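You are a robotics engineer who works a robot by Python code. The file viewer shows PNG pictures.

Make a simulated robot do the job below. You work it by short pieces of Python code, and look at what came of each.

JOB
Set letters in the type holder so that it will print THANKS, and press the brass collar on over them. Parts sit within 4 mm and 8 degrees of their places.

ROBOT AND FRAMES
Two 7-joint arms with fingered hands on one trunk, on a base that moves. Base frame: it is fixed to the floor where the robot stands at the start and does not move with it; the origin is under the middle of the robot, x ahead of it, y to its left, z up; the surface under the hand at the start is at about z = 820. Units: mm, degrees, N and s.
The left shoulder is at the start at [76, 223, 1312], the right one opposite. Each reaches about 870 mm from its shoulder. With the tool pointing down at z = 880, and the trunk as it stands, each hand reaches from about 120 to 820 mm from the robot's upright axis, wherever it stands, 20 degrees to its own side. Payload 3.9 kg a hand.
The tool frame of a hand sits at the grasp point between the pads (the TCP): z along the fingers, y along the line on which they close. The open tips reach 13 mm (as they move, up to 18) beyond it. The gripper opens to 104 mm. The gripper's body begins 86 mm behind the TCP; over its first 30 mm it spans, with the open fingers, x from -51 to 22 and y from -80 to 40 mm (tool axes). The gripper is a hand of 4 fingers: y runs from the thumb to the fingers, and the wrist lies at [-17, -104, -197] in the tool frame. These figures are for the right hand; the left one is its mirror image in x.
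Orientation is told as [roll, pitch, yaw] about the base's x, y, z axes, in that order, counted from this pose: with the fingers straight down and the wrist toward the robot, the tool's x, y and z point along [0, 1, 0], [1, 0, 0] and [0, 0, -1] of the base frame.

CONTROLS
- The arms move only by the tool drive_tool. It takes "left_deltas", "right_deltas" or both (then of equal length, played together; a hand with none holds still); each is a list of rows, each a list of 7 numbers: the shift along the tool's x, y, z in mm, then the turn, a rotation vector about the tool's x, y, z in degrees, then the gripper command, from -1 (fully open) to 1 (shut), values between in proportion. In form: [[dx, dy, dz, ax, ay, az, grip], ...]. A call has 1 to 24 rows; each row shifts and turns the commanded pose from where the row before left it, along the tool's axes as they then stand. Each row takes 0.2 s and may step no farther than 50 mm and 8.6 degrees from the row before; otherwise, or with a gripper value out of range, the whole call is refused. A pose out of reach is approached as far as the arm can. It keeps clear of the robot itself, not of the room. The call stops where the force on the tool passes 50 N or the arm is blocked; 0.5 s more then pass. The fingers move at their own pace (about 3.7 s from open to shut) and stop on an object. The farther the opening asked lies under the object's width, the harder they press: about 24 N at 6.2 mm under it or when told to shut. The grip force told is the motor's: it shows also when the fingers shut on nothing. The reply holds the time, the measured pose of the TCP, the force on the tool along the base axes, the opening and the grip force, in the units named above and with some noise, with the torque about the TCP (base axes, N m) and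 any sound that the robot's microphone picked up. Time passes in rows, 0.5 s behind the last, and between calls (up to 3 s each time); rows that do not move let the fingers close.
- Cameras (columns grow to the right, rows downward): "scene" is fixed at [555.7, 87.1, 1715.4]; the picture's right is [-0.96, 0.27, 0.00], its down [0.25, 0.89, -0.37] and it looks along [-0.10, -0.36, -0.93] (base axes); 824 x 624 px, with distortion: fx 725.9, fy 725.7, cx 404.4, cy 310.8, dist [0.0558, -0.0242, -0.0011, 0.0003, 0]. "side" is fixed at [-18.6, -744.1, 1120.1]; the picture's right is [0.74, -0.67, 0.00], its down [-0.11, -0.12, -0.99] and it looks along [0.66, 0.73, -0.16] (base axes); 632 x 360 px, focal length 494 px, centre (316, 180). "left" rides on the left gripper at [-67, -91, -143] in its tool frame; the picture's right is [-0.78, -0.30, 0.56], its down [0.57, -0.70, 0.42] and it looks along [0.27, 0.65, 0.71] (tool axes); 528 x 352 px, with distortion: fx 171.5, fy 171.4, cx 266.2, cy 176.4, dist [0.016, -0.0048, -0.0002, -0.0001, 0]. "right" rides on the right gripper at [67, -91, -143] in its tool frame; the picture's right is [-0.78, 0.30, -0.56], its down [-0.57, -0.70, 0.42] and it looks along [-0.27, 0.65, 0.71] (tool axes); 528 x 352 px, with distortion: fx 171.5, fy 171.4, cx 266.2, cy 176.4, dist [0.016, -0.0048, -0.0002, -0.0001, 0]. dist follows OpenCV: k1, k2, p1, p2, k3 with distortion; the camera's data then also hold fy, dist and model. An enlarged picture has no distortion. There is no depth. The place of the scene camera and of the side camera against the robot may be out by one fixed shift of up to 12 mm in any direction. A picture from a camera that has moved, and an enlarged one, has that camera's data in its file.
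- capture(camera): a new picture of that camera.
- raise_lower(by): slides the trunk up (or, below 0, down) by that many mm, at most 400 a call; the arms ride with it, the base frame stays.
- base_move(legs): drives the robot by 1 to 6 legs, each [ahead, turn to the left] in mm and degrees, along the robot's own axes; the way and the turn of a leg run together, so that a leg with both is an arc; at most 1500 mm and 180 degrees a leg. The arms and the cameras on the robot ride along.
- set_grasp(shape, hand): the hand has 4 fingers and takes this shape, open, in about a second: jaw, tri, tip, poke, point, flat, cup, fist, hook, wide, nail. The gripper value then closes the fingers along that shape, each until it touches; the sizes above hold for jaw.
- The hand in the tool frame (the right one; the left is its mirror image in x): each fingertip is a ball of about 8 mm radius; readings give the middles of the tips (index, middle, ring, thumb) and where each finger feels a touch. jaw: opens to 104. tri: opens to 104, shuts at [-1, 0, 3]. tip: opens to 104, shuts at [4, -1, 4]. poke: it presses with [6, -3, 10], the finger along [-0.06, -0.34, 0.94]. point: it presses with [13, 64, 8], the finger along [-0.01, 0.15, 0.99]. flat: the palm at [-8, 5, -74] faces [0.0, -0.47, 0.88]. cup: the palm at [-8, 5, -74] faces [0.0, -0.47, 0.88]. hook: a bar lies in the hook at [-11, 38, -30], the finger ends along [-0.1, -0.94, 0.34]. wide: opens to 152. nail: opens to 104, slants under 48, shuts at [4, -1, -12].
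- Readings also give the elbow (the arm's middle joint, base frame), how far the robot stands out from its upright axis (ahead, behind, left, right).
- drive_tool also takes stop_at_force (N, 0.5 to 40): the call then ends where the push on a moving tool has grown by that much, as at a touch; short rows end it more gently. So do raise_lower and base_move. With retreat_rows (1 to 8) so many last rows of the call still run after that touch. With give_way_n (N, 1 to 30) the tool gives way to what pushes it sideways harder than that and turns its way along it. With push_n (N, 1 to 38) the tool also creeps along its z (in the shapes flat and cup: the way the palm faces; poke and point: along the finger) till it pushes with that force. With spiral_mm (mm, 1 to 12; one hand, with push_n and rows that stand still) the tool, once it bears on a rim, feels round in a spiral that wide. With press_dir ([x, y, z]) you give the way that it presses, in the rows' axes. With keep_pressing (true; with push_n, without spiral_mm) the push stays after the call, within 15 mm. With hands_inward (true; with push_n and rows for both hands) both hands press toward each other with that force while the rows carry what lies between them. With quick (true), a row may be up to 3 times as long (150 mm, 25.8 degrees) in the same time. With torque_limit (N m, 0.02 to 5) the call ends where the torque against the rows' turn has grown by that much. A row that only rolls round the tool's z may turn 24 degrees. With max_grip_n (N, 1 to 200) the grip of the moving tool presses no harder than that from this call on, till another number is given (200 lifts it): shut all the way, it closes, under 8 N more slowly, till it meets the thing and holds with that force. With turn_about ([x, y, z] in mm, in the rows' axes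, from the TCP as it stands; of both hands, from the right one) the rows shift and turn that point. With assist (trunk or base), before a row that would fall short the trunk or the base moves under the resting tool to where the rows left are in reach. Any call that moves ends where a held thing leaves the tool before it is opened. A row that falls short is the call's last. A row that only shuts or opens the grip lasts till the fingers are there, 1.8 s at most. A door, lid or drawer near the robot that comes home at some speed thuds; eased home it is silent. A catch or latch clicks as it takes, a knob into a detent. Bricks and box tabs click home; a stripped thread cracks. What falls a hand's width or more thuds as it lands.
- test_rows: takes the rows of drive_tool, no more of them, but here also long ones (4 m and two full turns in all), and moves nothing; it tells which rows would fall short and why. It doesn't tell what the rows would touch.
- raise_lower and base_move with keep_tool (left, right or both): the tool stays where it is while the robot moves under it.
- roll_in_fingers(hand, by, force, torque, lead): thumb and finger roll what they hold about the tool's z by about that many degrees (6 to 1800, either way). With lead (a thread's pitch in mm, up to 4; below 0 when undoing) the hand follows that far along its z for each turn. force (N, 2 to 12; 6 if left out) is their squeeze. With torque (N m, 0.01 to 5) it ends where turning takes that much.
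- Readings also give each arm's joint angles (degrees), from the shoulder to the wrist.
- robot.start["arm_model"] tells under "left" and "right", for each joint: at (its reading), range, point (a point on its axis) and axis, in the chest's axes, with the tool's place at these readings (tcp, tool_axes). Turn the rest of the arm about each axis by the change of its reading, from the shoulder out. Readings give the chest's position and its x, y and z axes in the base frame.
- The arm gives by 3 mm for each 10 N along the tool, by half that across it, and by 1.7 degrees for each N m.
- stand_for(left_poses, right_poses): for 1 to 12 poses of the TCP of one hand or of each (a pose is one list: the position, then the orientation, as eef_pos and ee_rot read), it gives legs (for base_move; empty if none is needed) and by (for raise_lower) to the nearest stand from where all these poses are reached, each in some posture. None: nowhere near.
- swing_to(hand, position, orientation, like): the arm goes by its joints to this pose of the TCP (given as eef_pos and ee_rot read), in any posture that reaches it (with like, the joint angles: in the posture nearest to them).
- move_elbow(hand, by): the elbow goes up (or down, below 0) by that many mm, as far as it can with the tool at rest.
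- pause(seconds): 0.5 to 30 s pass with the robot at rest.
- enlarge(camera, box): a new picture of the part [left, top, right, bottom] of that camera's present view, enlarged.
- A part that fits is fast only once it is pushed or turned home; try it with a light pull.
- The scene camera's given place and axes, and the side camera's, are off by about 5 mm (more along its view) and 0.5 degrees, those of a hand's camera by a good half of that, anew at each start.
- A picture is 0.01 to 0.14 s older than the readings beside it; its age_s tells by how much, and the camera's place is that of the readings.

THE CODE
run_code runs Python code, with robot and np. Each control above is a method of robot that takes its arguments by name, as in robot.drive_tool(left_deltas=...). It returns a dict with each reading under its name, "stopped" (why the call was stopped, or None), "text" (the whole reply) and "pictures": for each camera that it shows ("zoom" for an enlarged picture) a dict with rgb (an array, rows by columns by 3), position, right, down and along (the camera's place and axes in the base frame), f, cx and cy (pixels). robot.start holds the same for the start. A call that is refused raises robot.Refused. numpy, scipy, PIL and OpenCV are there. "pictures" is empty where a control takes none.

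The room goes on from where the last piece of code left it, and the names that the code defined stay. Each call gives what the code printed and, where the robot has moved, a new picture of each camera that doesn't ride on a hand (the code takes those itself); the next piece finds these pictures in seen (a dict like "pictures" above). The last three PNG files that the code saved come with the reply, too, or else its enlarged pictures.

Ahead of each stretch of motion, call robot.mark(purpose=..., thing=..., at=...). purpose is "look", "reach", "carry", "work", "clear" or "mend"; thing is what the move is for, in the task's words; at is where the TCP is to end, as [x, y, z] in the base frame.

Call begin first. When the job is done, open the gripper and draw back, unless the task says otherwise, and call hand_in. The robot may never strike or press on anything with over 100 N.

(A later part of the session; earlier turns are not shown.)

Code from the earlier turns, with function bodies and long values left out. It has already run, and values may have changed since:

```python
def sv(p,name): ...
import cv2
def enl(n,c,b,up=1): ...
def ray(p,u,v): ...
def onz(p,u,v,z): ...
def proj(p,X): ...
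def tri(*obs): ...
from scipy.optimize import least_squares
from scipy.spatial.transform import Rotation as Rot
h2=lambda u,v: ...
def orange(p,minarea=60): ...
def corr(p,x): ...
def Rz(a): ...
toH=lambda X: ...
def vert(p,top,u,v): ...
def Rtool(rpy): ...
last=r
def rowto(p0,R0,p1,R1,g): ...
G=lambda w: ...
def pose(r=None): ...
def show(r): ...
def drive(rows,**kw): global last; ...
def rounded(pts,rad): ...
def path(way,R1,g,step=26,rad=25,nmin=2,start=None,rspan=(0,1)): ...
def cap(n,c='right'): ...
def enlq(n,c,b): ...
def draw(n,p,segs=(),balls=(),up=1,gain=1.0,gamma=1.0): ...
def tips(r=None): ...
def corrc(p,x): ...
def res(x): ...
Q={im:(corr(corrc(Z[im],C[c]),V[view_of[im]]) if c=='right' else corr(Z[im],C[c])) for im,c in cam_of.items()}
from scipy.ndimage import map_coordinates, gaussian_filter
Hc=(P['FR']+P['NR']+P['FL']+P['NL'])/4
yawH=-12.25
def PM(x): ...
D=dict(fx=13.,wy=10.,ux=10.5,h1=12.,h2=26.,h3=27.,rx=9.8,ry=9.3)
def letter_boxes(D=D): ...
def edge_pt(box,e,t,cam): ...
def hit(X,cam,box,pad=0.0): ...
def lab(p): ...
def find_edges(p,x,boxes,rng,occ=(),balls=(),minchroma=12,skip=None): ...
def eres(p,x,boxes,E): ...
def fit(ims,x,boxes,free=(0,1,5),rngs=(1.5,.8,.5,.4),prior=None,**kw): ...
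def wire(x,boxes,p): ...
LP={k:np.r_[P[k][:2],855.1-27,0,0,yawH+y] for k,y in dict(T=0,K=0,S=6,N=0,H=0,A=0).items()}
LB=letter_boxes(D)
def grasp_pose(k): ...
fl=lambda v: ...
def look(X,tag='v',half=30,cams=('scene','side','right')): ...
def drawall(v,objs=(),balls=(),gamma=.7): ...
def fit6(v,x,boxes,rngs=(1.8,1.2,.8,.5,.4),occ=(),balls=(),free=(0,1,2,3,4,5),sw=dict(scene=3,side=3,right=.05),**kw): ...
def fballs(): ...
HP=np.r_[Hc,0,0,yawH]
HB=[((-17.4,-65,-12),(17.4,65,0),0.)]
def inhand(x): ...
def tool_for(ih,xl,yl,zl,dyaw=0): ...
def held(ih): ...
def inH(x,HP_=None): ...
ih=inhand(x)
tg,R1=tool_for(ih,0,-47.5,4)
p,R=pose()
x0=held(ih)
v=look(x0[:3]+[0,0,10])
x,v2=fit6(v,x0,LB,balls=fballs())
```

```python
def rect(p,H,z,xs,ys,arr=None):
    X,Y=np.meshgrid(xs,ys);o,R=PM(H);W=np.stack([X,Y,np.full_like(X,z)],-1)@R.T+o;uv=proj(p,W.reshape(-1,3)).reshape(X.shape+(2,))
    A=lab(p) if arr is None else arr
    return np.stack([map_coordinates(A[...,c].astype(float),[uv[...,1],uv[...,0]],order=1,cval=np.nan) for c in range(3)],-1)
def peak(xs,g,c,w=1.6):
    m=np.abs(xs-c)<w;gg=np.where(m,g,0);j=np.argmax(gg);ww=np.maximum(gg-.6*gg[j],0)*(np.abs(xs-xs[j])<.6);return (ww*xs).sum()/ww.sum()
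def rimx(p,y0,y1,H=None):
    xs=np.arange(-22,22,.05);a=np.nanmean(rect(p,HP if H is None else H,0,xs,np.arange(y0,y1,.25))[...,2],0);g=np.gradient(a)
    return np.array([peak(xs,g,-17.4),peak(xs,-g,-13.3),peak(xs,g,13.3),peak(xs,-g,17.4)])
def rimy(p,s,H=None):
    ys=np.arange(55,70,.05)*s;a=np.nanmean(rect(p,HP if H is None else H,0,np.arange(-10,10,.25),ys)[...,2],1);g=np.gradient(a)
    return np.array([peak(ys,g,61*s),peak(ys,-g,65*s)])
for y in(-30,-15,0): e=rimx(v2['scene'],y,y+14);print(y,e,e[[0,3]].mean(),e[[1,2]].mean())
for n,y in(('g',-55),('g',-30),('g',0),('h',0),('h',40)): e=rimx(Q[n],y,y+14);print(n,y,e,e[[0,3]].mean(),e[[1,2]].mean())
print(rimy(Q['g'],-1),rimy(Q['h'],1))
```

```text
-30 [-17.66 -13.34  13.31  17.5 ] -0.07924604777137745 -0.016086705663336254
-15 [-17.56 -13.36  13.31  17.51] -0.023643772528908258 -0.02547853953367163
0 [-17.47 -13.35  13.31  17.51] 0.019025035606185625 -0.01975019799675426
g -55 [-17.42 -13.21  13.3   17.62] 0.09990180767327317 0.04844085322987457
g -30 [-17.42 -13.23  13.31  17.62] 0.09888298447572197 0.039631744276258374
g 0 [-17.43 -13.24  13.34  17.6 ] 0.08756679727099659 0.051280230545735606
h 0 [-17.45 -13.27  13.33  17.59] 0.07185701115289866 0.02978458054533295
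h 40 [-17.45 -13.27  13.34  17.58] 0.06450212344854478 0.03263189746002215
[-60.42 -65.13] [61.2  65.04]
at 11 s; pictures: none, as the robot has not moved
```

```python
PL={}
def meas(ih,**kw):
    x0=held(ih);v=look(x0[:3]+[0,0,10])
    walls=[((-17.5,-65,-12),(-13.5,65,0),0),((13.5,-65,-12),(17.5,65,0),0),((-17.5,-65,-12),(17.5,-61,0),0),((-17.5,61,-12),(17.5,65,0),0)]
    x,v2=fit6(v,x0,LB,balls=fballs(),occ=[(HP,walls)]+[(PL[k],LB) for k in PL],**kw);print('inH',inH(x));return x,v2
ih=inhand(x)
tg,R1=tool_for(ih,0,-48,1.0)
r=drive(path([tg],R1,1),stop_at_force=4)
x,v2=meas(ih);ih=inhand(x);e=inH(x)
if abs(e[0])<.6 and abs(e[5])<1.2:
    tg0,R1=tool_for(ih,0,-48.3,.3);tg,R1=tool_for(ih,0,-49,-9)
    r=drive([rowto(*pose(),tg0,R1,1)]+path([tg],R1,1,step=3,start=(tg0,R1)),stop_at_force=4)
    x,v2=meas(ih)
drawall(v2,[(x,LB)])
```

```text
t 11.9 pos [532.7, -205.8, 890.9] rot [-0.1, -0.7, -28.3] F [-0.3, 0.1, 0.0] T [-0.01, 0.01, -0.02] w 15.0 ff 10.5 tips [8.0, 14.6, 3.5] [-0.8, -16.6, 3.1] stop None
   right_touch [[6.8, 8.7, 4.0], None, None, [0.2, -10.0, 2.4]]
   right joints allow a turn about the tool's z of [60.0, -80.0]
fit [ 532.44 -202.66  868.84    0.18   -0.33  -12.39] off [-0.21 -0.09 -0.27  0.11 -4.9   1.18] [(88, 0.22), (71, 0.35), (58, 0.31)]
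inH [ -0.05 -48.88   1.69   0.18  -0.33  -0.14]
t 13.5 pos [533.3, -205.8, 879.4] rot [-0.6, -0.5, -27.8] F [-0.4, 0.4, -0.2] T [0.01, -0.01, -0.01] w 16.1 ff 10.3 tips [8.0, 14.6, 3.5] [1.2, -15.4, 2.7] stop None
   right_touch [[7.2, 8.7, 4.1], None, None, [2.6, -10.8, 3.1]]
   right joints allow a turn about the tool's z of [60.0, -80.0]
fit [ 532.64 -201.23  858.11    0.12    0.22  -14.1 ] off [-0.09 -0.07 -0.14  0.02 -6.58  0.92] [(55, 0.34), (34, 0.2), (50, 0.21)]
inH [ -0.16 -47.44  -9.05   0.12   0.22  -1.85]
at 14 s; pictures: scene, side, v_scene.png, v_side.png, v_right.png
```

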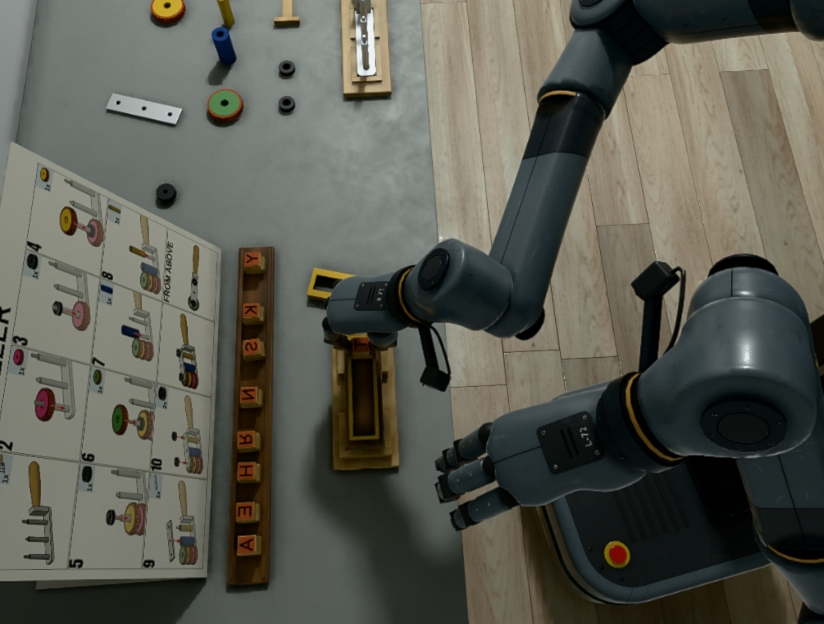

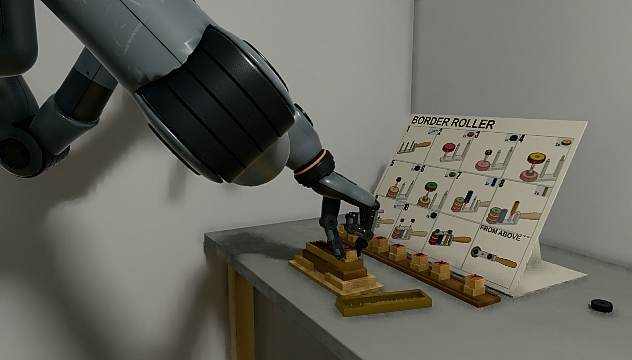

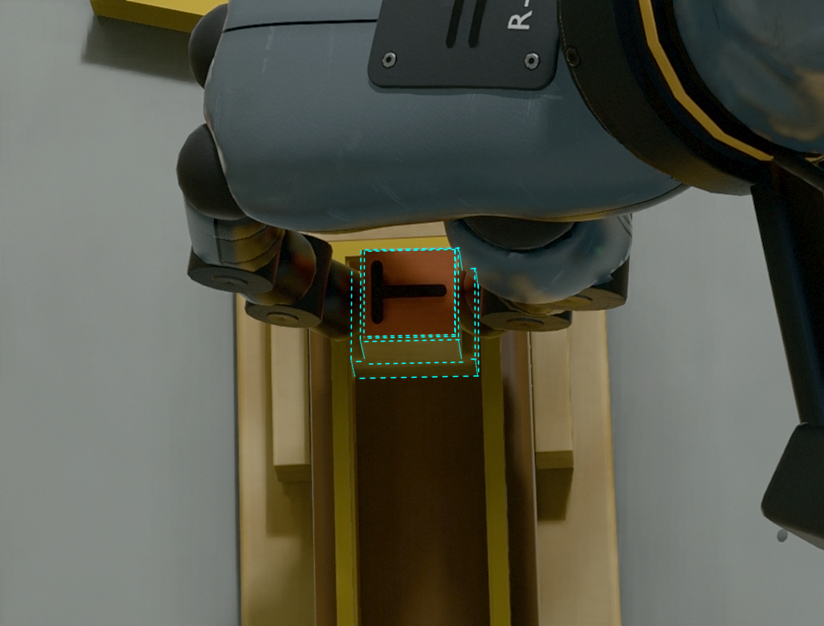

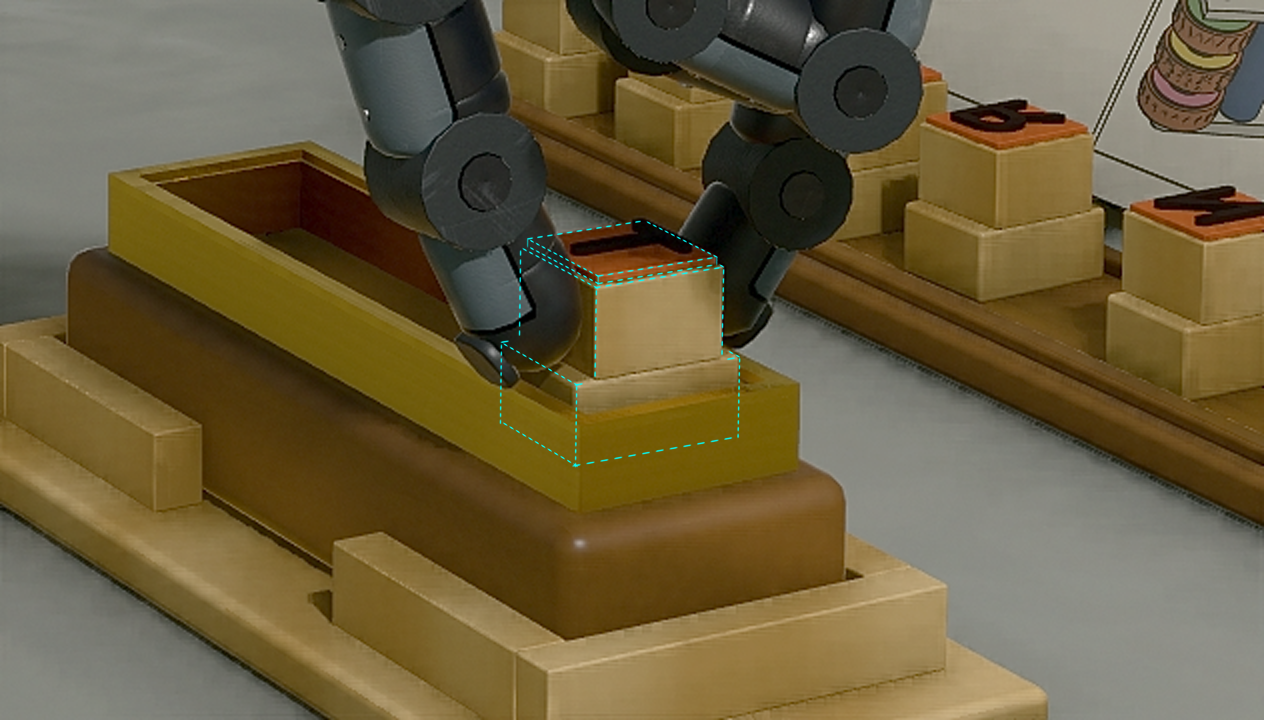

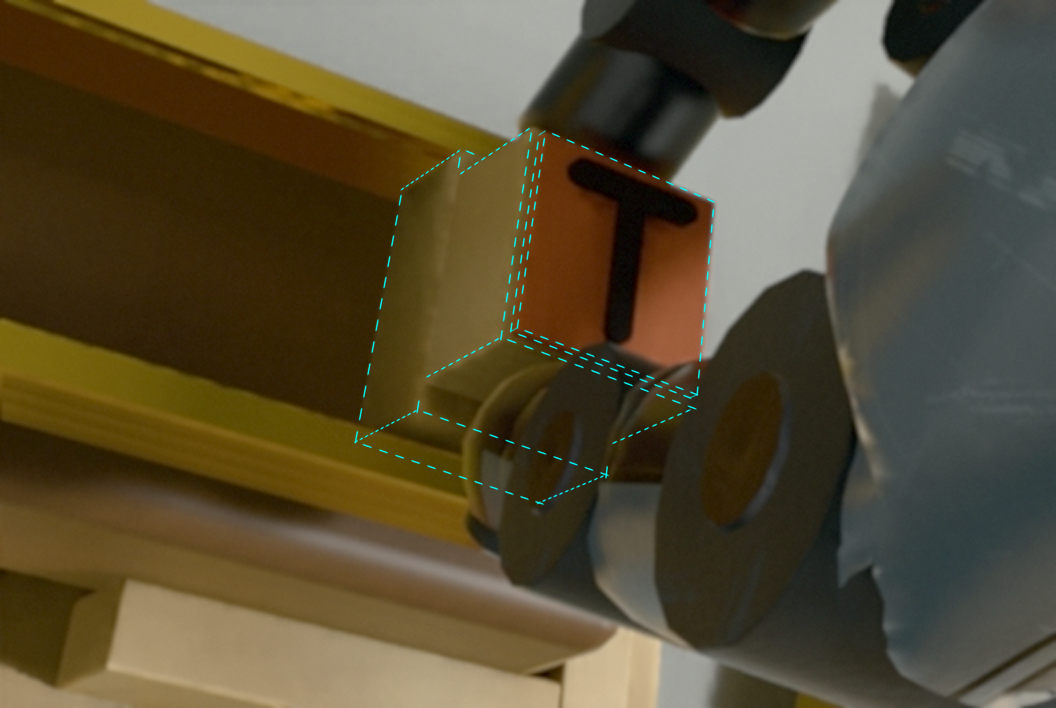

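```python
def nudge(dH,n=3,dyaw=0,g=1,**kw):
    p,R=pose();return drive(path([p+Rz(HP[5])@np.array(dH,float)],Rz(dyaw)@R,g,nmin=n),**kw)
r=nudge([0.1,-3.5,-2.0],n=4,dyaw=1.2,stop_at_force=2.5)
x,v2=meas(ih);drawall(v2,[(x,LB)]);print(rimx(v2['scene'],-30,-10))
```

```text
t 14.5 pos [531.1, -208.8, 878.6] rot [-0.5, -0.5, -27.0] F [0.2, 0.6, 3.0] T [0.0, -0.03, 0.04] w 16.1 ff 10.2 tips [8.0, 14.6, 3.5] [1.2, -15.4, 2.7] stop None
   right_touch [[8.2, 9.5, 6.4], None, None, [2.2, -10.2, 2.7]]
   right joints allow a turn about the tool's z of [60.0, -80.0]
fit [ 532.15 -204.24  857.13    0.42    0.23  -12.96] off [-0.07 -0.05 -0.11  0.03  2.57  4.62] [(58, 0.34), (33, 0.15), (52, 0.22)]
inH [  0.   -50.49 -10.03   0.42   0.23  -0.71]
[-17.66 -13.56  13.11  17.31]
at 15 s; pictures: scene, side, v_scene.png, v_side.png, v_right.png
```

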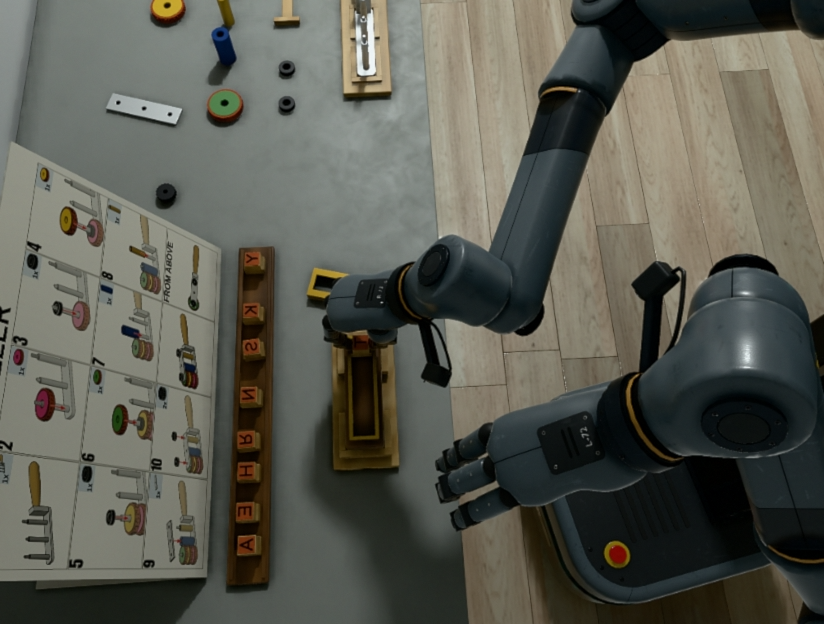

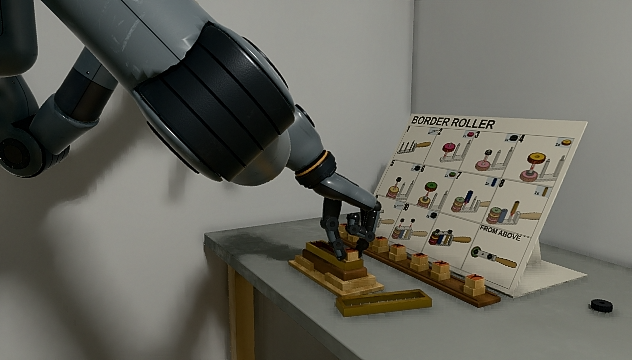

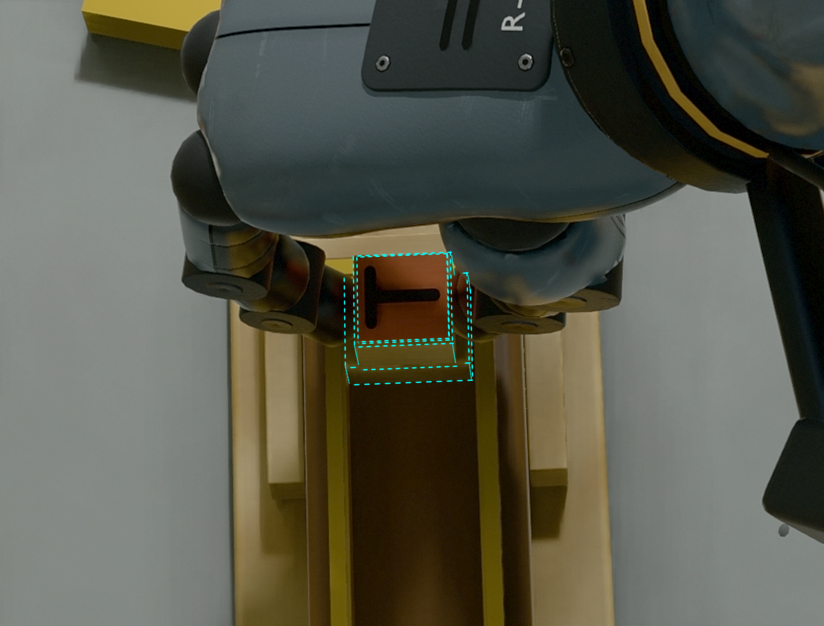

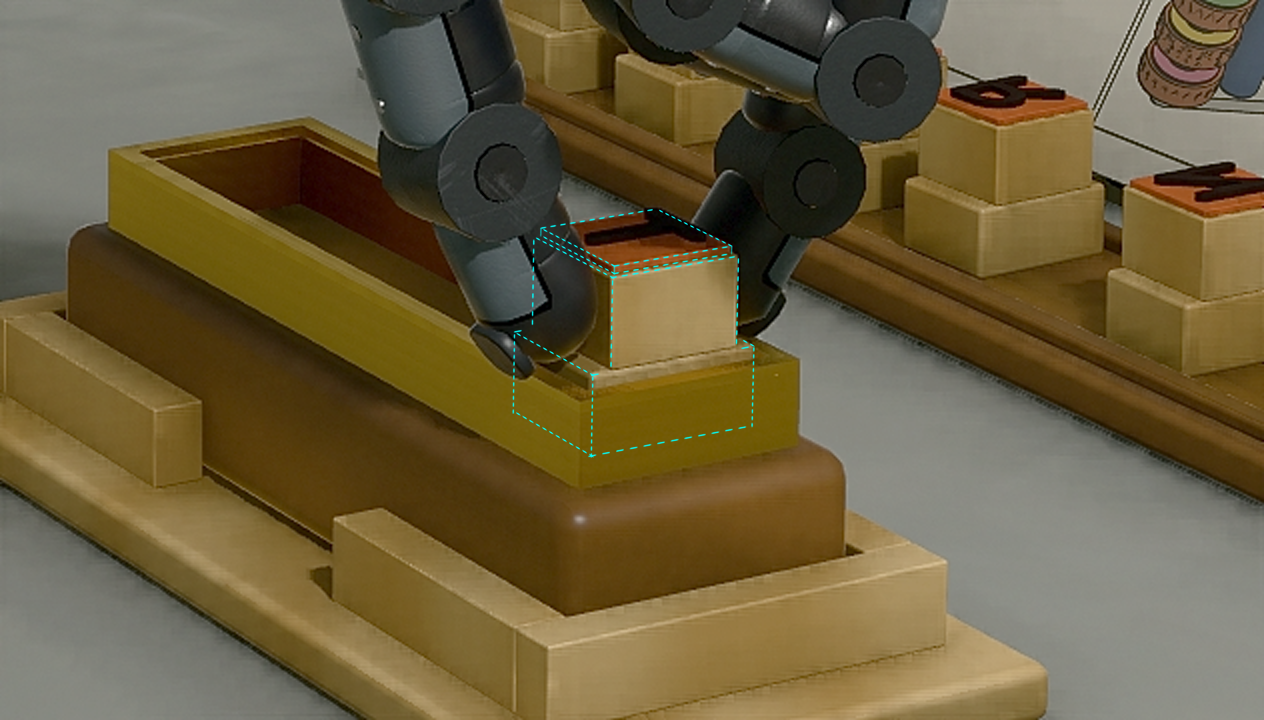

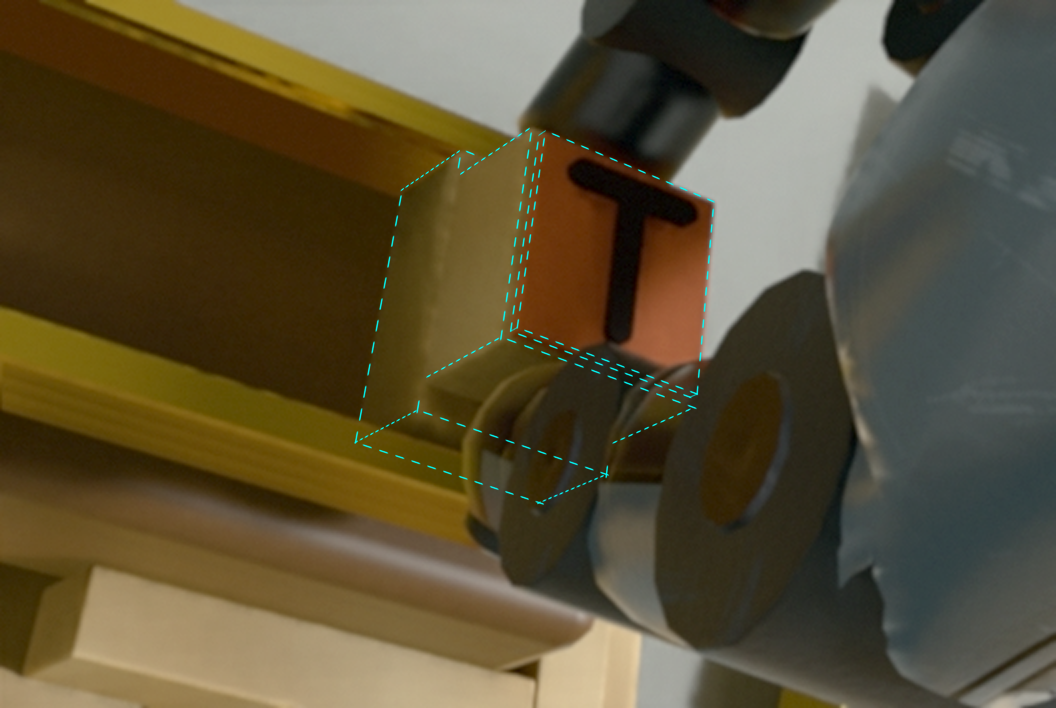

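```python
p,R=pose()
robot.mark(purpose='clear',thing='letter T',at=fl(p+[0,0,25]))
r=drive([[0,0,-.6,0,0,0,G(32)],[0,0,0,0,0,0,G(32)]])
x,v2=meas(inhand(x-[0,0,1.5,0,0,0]));drawall({'side':v2['side']},[(x,LB)]);PL['T']=x
MID=np.array([4.0,-0.8,2.6]);SK=15.5;GH=21.0
p,R=pose();rows=[]
for k in 'HA':
    q,R1=grasp_pose(k)
    for dz in(60,0,60): rows.append(fl(rowto(p,R,q+[0,0,dz],R1,G(32))));p,R=q+[0,0,dz],R1
print(robot.test_rows(right_deltas=rows)['text']);print(last['right_elbow'],last['right_joint angles'])
```

```text
t 16.0 pos [531.5, -209.4, 877.6] rot [-0.6, -0.4, -27.1] F [-0.9, -0.3, -0.4] T [-0.01, 0.0, 0.0] w 33.4 ff 0.0 tips [9.2, 23.1, 4.2] [-0.3, -25.1, 3.2] stop None
   right joints allow a turn about the tool's z of [60.0, -80.0]
fit [ 532.14 -203.75  855.4     0.52   -0.03  -12.1 ] off [-0.12 -0.09 -0.26  0.01 -1.58  5.44] [(93, 0.38), (45, 0.13), (53, 0.17)]
inH [ -0.11 -50.01 -11.75   0.52  -0.03   0.15]
right hand would fall short: row 4, 5, 6 (row 4: the arm would meet the other arm; short by 20.0 mm and 0.0 degrees; another posture of the arm reaches the last pose; with assist the robot looks for a place from which the rows are in reach)
right fingertips at the last pose, as now bent (base frame): [[736.0, -19.0, 911.0], [703.0, -24.0, 961.0], [691.0, -40.0, 970.0], [690.0, -5.0, 912.0]]
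[178.8, -411.6, 1118.9] [18.9, 46.9, -53.7, 107.9, 4.4, -77.6, 89.2]
at 16 s; pictures: scene, side, v_side.png
```

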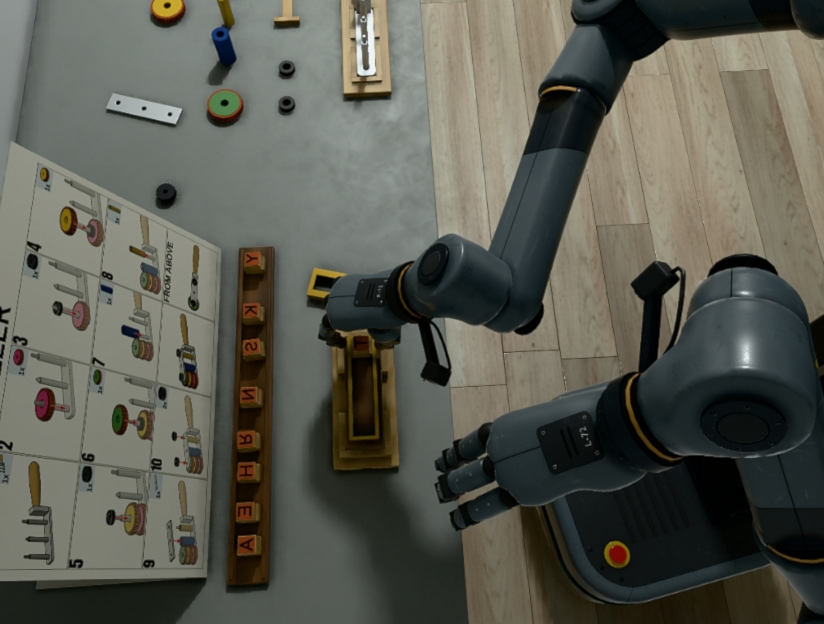

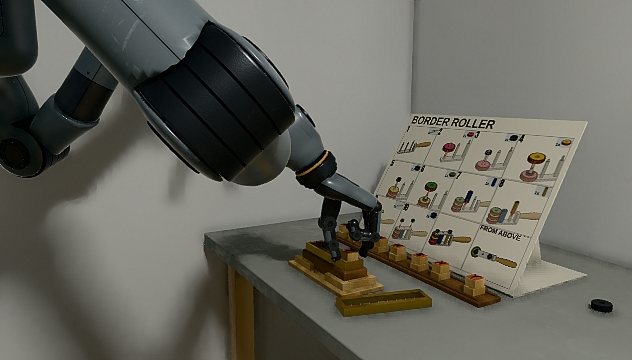

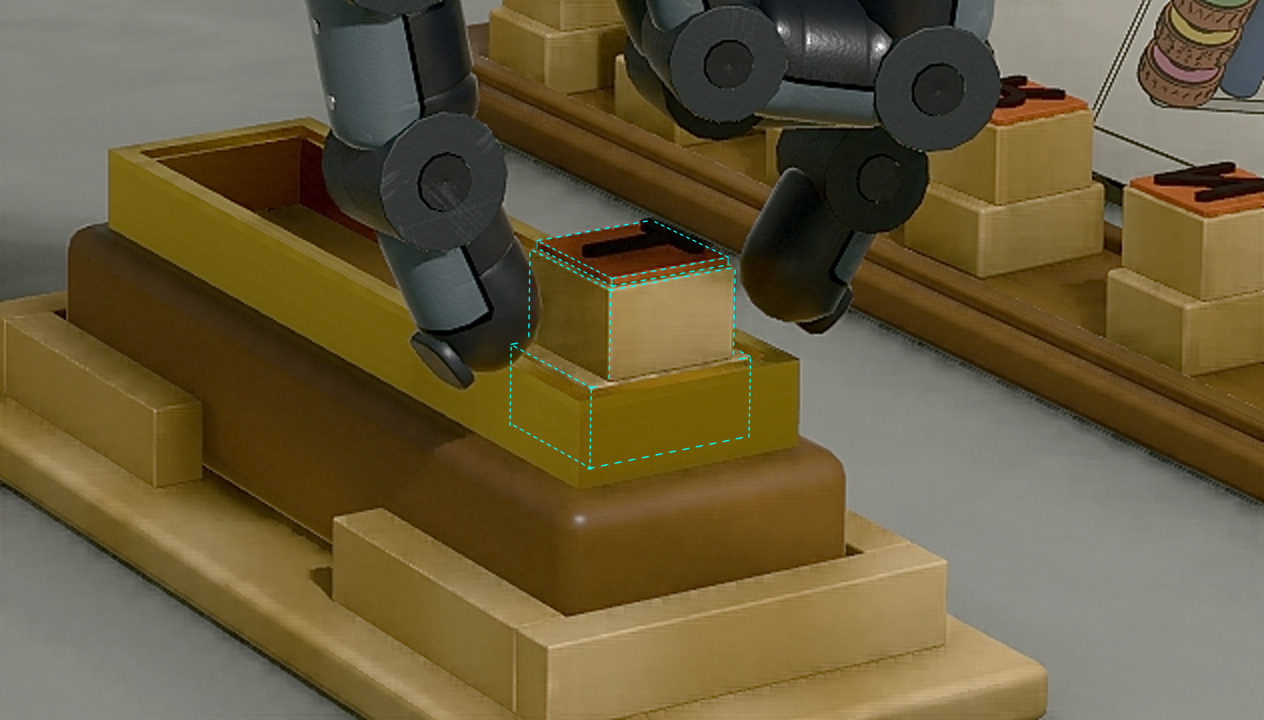

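```python
GH=21.3
def rel_cam(p,x,occ=(),rngs=(2.5,1.5,.8,.5,.4)):
    y,q=fit([p],x,LB,free=(0,1,2),rngs=rngs,balls=fballs(),occ=occ)
    M=np.array([p['right'],p['down'],p['along']]); return M@(y[:3]-p['position']),y,q
walls=[((-17.5,-65,-12),(-13.5,65,0),0),((13.5,-65,-12),(17.5,65,0),0),((-17.5,-65,-12),(17.5,-61,0),0),((-17.5,61,-12),(17.5,65,0),0)]
ref,y,q=rel_cam(v2['right'],x,occ=[(HP,walls)]);print(ref,y-x,q,inhand(x)[0])
tg,R1=grasp_pose('H');p,R=pose()
rows=path([[p[0],p[1],912],[tg[0],tg[1],905],tg],R1,G(33),step=28,rad=22,rspan=(.1,.8))
n=len(rows);u=np.linspace(0,1,n+1);u=3*u*u-2*u**3
lrows=[[float(130*d),0,0,0,0,0,-1] for d in np.diff(u)]
t=robot.test_rows(left_deltas=lrows,right_deltas=[[float(a) for a in x_] for x_ in rows])['text'];print(t)
if t.startswith('every'):
    robot.mark(purpose='reach',thing='letter H',at=fl(tg))
    r=drive(rows,left_deltas=lrows)
    v=look(LP['H'][:3]+[0,0,20]); drawall(v,[(LP['H'],LB)],[(t,7.6) for t in tips()])
    c,y,q=rel_cam(v['right'],LP['H']);M=np.array([v['right'][k] for k in('right','down','along')]);print(tg,q,'letter vs ref',Rz(-yawH)@M.T@(c-ref))
```

```text
[-19.35  40.26 195.21] [ 0.2  -0.33 -0.49  0.    0.    0.  ] [(52, 0.13)] [ 5.56 -2.16 22.12]
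every row is in reach
left fingertips at the last pose, as now bent (base frame): [[497.0, 127.0, 1101.0], [498.0, 150.0, 1100.0], [498.0, 174.0, 1104.0], [378.0, 139.0, 1103.0]]
right fingertips at the last pose, as now bent (base frame): [[722.0, -101.0, 851.0], [689.0, -106.0, 901.0], [677.0, -121.0, 910.0], [675.0, -86.0, 852.0]]
t 19.4 pos [698.7, -97.8, 855.1] rot [0.0, 0.0, -27.7] F [-0.5, 0.1, 0.3] T [-0.03, 0.01, 0.02] w 34.2 ff 0.1 tips [9.2, 23.1, 4.2] [-0.3, -25.1, 3.2] stop None
   left joints allow a turn about the tool's z of [260.0, -10.0]
   right joints allow a turn about the tool's z of [30.0, -70.0]
[698.17 -98.68 853.47] [(72, 0.24)] letter vs ref [ 0.45 -2.64 -1.61]
at 19 s; pictures: scene, side, v_scene.png, v_side.png, v_right.png
```

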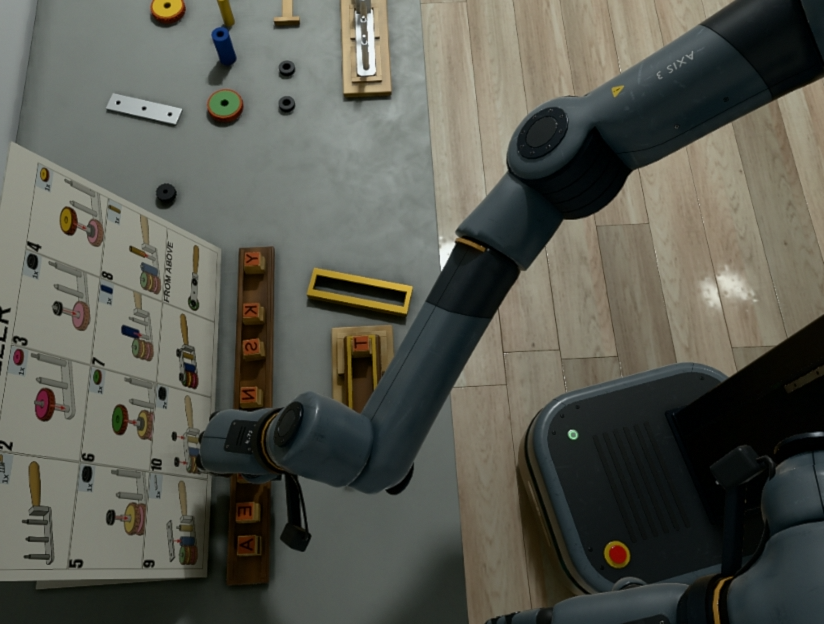

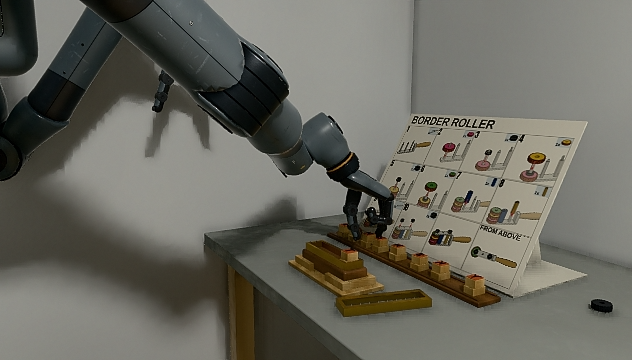

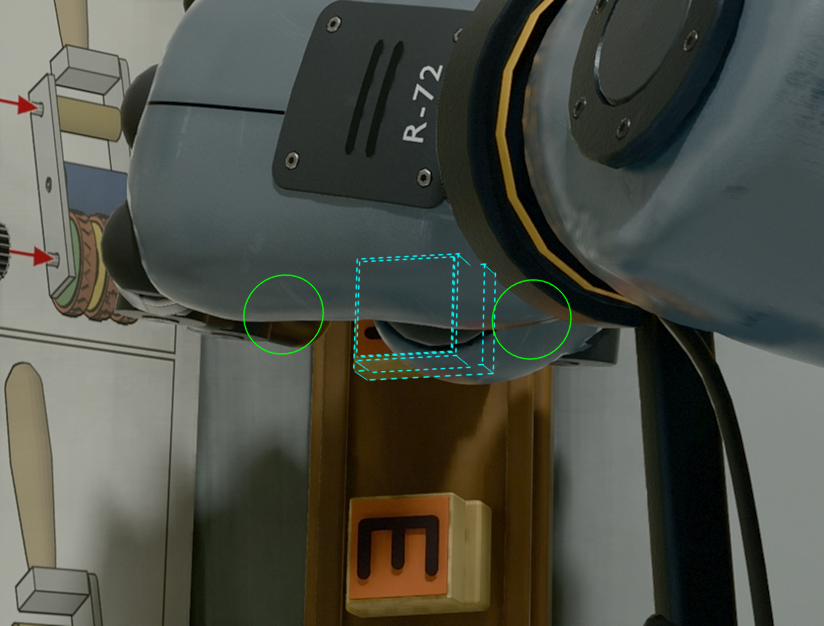

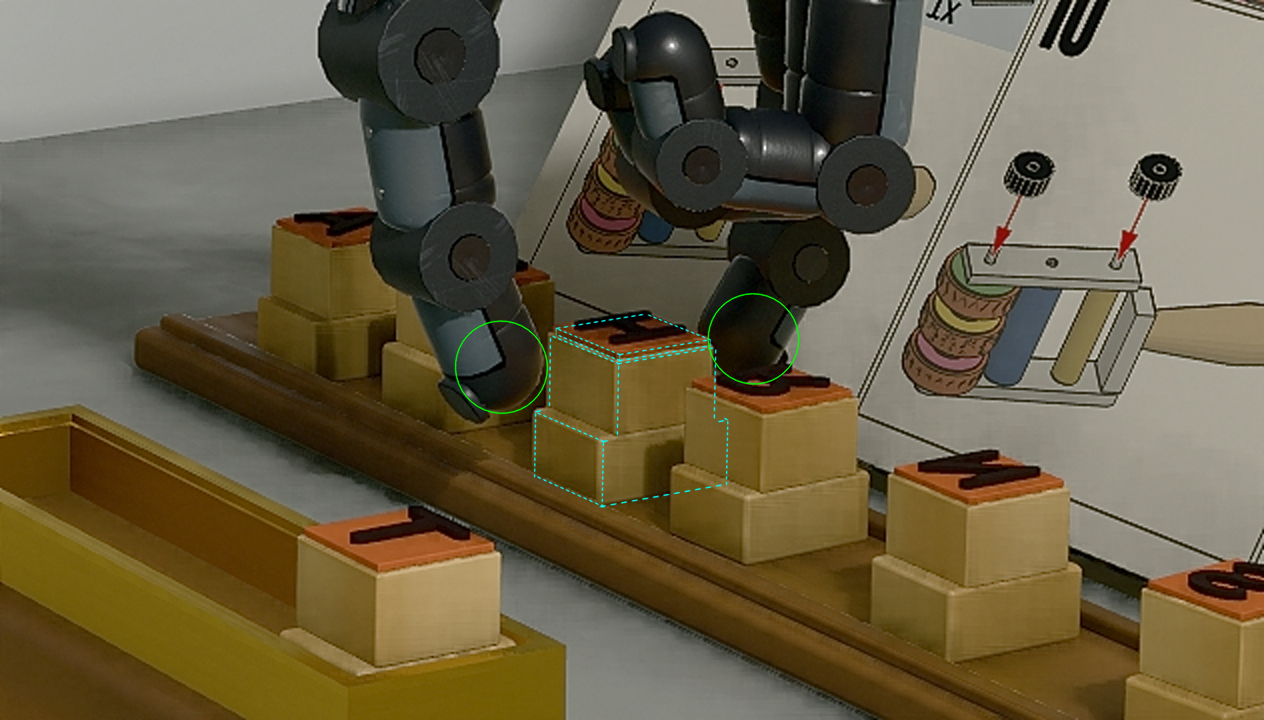

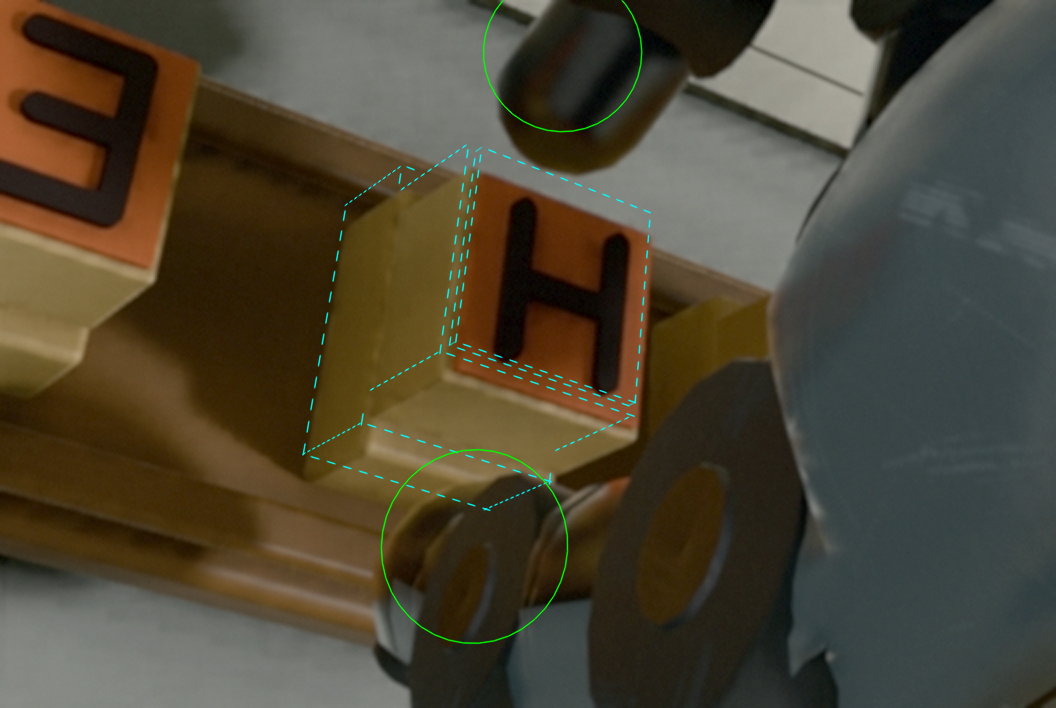

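```python
def close(dH=(0,0,0),f=10):
    p,R=pose();d=R.T@Rz(yawH)@np.array(dH,float)
    rows=([[*d,0,0,0,G(28)]] if np.linalg.norm(d)>0 else [])+[[0,0,0,0,0,0,1]]
    return drive(rows,max_grip_n=f)
r=close([0,-.8,-.4])
v=look(LP['H'][:3]+[0,0,20],cams=('side','right'))
x,v2=fit6(v,LP['H']+[0,0,.5,0,0,0],LB,balls=fballs(),sw=dict(side=3,right=.1));drawall(v2,[(x,LB)]);print(inhand(x)[0],x-LP['H'])
```

```text
t 21.5 pos [697.3, -99.1, 854.2] rot [0.0, 0.0, -27.7] F [-0.4, -0.2, -0.5] T [0.03, 0.0, 0.0] w 15.4 ff 10.2 tips [8.1, 14.7, 3.8] [-0.8, -14.3, 1.6] stop None
   right_touch [[5.2, 9.6, 4.2], None, None, [1.2, -8.9, 2.5]]
   right joints allow a turn about the tool's z of [30.0, -70.0]
fit [697.79 -95.33 830.46  -0.18   1.    -7.16] off [ 0.01  0.02  1.28 -2.34] [(53, 0.19), (37, 0.19)]
[ 3.57 -1.32 23.74] [-1.54 -0.56  0.89 -0.18  1.    5.14]
at 22 s; pictures: scene, side, v_side.png, v_right.png
```

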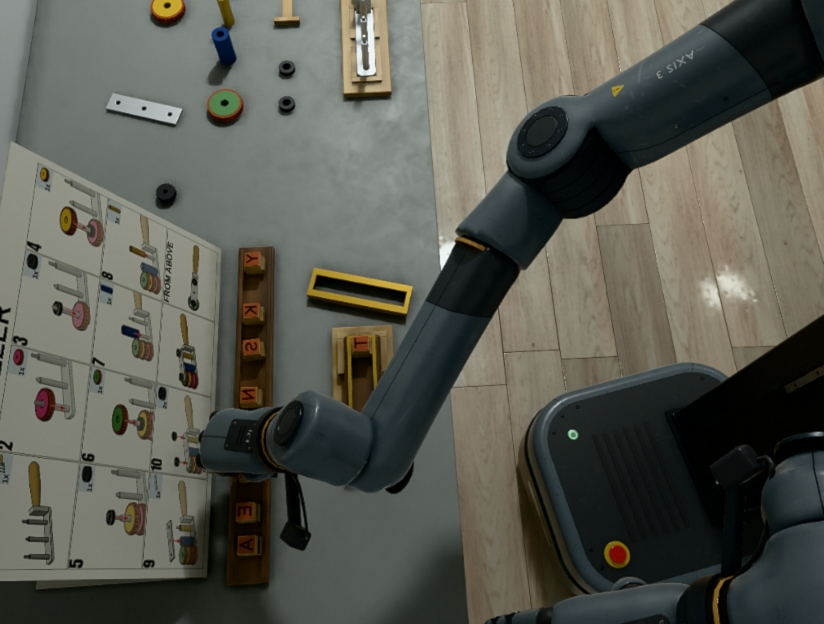

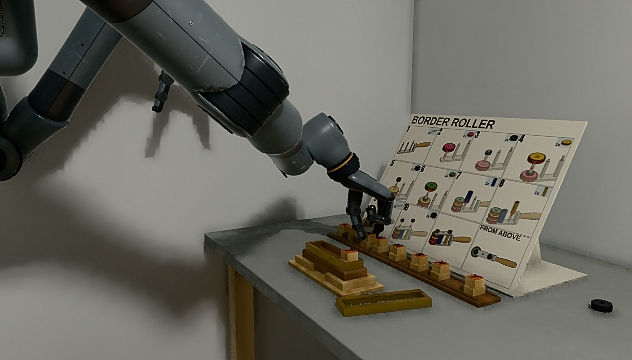

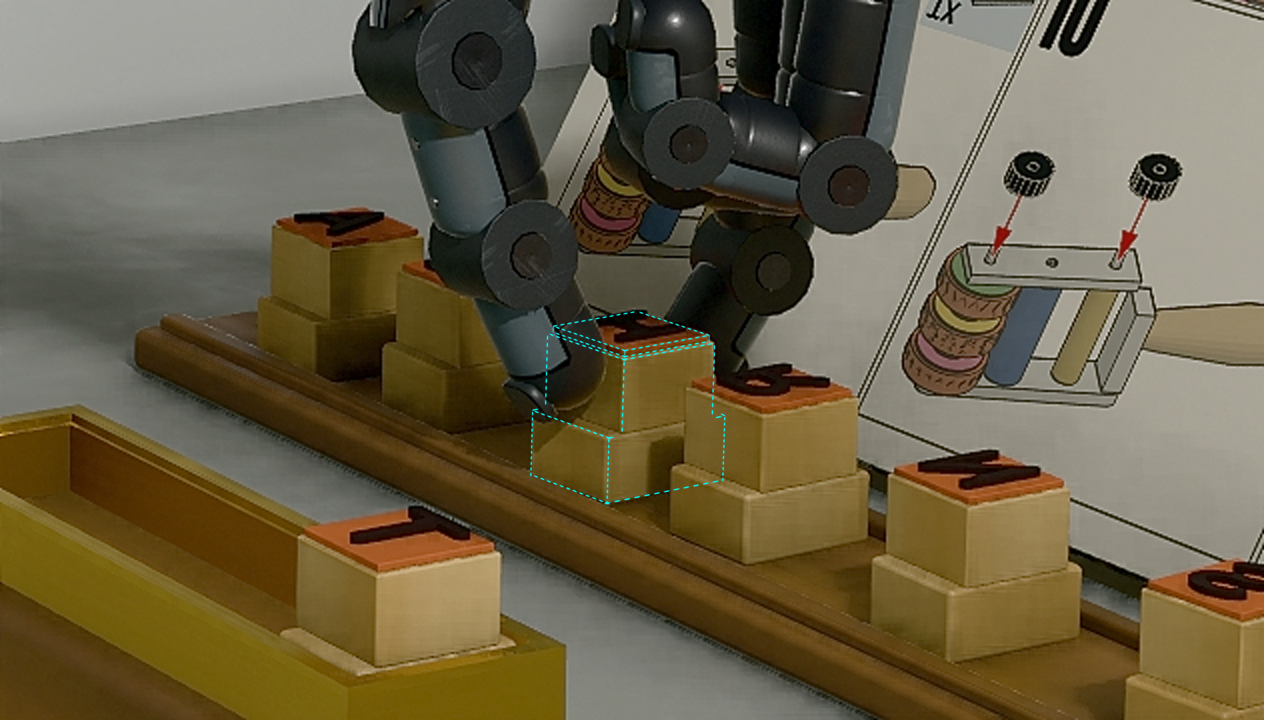

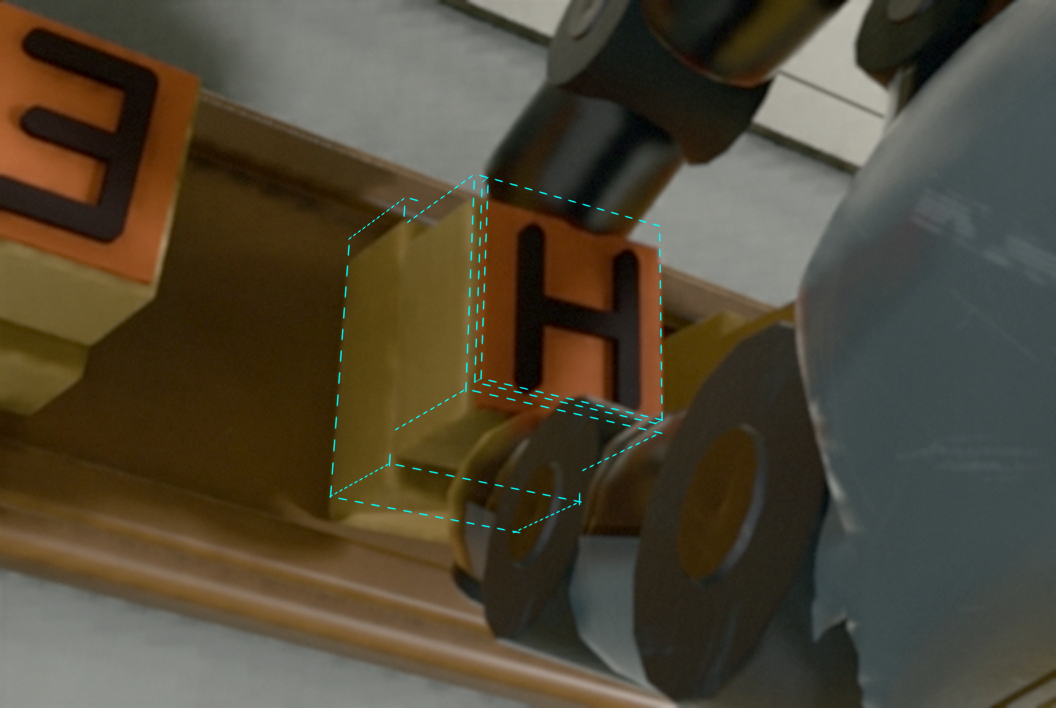

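```python
def coarse(p,x,maxpx=28):
    A=lab(p);m=((A[...,1]>14)&(A[...,1]>.55*A[...,2])).astype(np.float32)
    o,R=PM(x);poly=lambda e:proj(p,np.array([[sx*(D['rx']+e),sy*(D['ry']+e),D['h3']] for sx,sy in((1,1),(1,-1),(-1,-1),(-1,1))])@R.T+o)
    t=np.zeros(m.shape,np.float32);cv2.fillPoly(t,[np.round(poly(1.2)).astype(np.int32)],-1);cv2.fillPoly(t,[np.round(poly(0)).astype(np.int32)],1);cv2.fillPoly(t,[np.round(poly(-1.5)).astype(np.int32)],0)
    sc=cv2.matchTemplate(np.pad(m,maxpx),t,cv2.TM_CCORR);j,i=np.unravel_index(sc.argmax(),sc.shape)
    q=dict(p);q['cx']+=i-maxpx;q['cy']+=j-maxpx;return q
def meas(ih,cams=('scene','side','right'),**kw):
    x0=held(ih);v=look(x0[:3]+[0,0,10],cams=cams);v['right']=coarse(v['right'],x0)
    occ=[(HP,walls)]+[(PL[k],LB) for k in PL]
    x,v2=fit6(v,x0,LB,balls=fballs(),occ=occ,**kw);print('inH',inH(x));return x,v2
v['right']=coarse(v['right'],x)
x,v2=fit6(v,x,LB,balls=fballs(),sw=dict(side=3,right=.1));ih=inhand(x);print(ih[0])
def carry(k,ih,yl,yend,zl=4):
    tg,R1=tool_for(ih,0,yl,zl); p,R=pose()
    robot.mark(purpose='carry',thing='letter '+k,at=fl(tool_for(ih,0,yend,-11.5)[0]))
    return drive(path([[p[0],p[1],922],[tg[0],tg[1],922],tg],R1,1,step=26,rad=20,rspan=(.15,.9)))
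r=carry('H',ih,-25.5,-30.7)
x,v2=meas(ih);drawall(v2,[(x,LB)]);print(rimx(v2['scene'],0,20))
```

```text
fit [696.86 -96.05 830.77  -0.22   1.49  -7.48] off [ 0.05  0.05 -3.04 -4.92] [(53, 0.28), (64, 0.17)]
[ 2.49 -1.81 23.43]
t 25.2 pos [538.3, -183.3, 894.4] rot [0.9, -1.5, -32.0] F [0.5, 0.0, -1.1] T [0.0, 0.02, 0.02] w 16.2 ff 10.4 tips [8.1, 14.7, 3.8] [0.0, -15.8, 3.5] stop None
   right_touch [[7.5, 10.6, 3.6], None, None, [2.0, -9.2, 2.6]]
   right joints allow a turn about the tool's z of [50.0, -90.0]
fit [ 539.45 -179.28  869.94    0.53   -1.34  -14.5 ] off [-0.17 -0.06 -0.21  0.12  8.4  -0.59] [(84, 0.22), (50, 0.21), (64, 0.32)]
inH [  1.84 -24.55   2.78   0.53  -1.34  -2.25]
[-17.7  -13.5   13.17  17.36]
at 25 s; pictures: scene, side, v_scene.png, v_side.png, v_right.png
```

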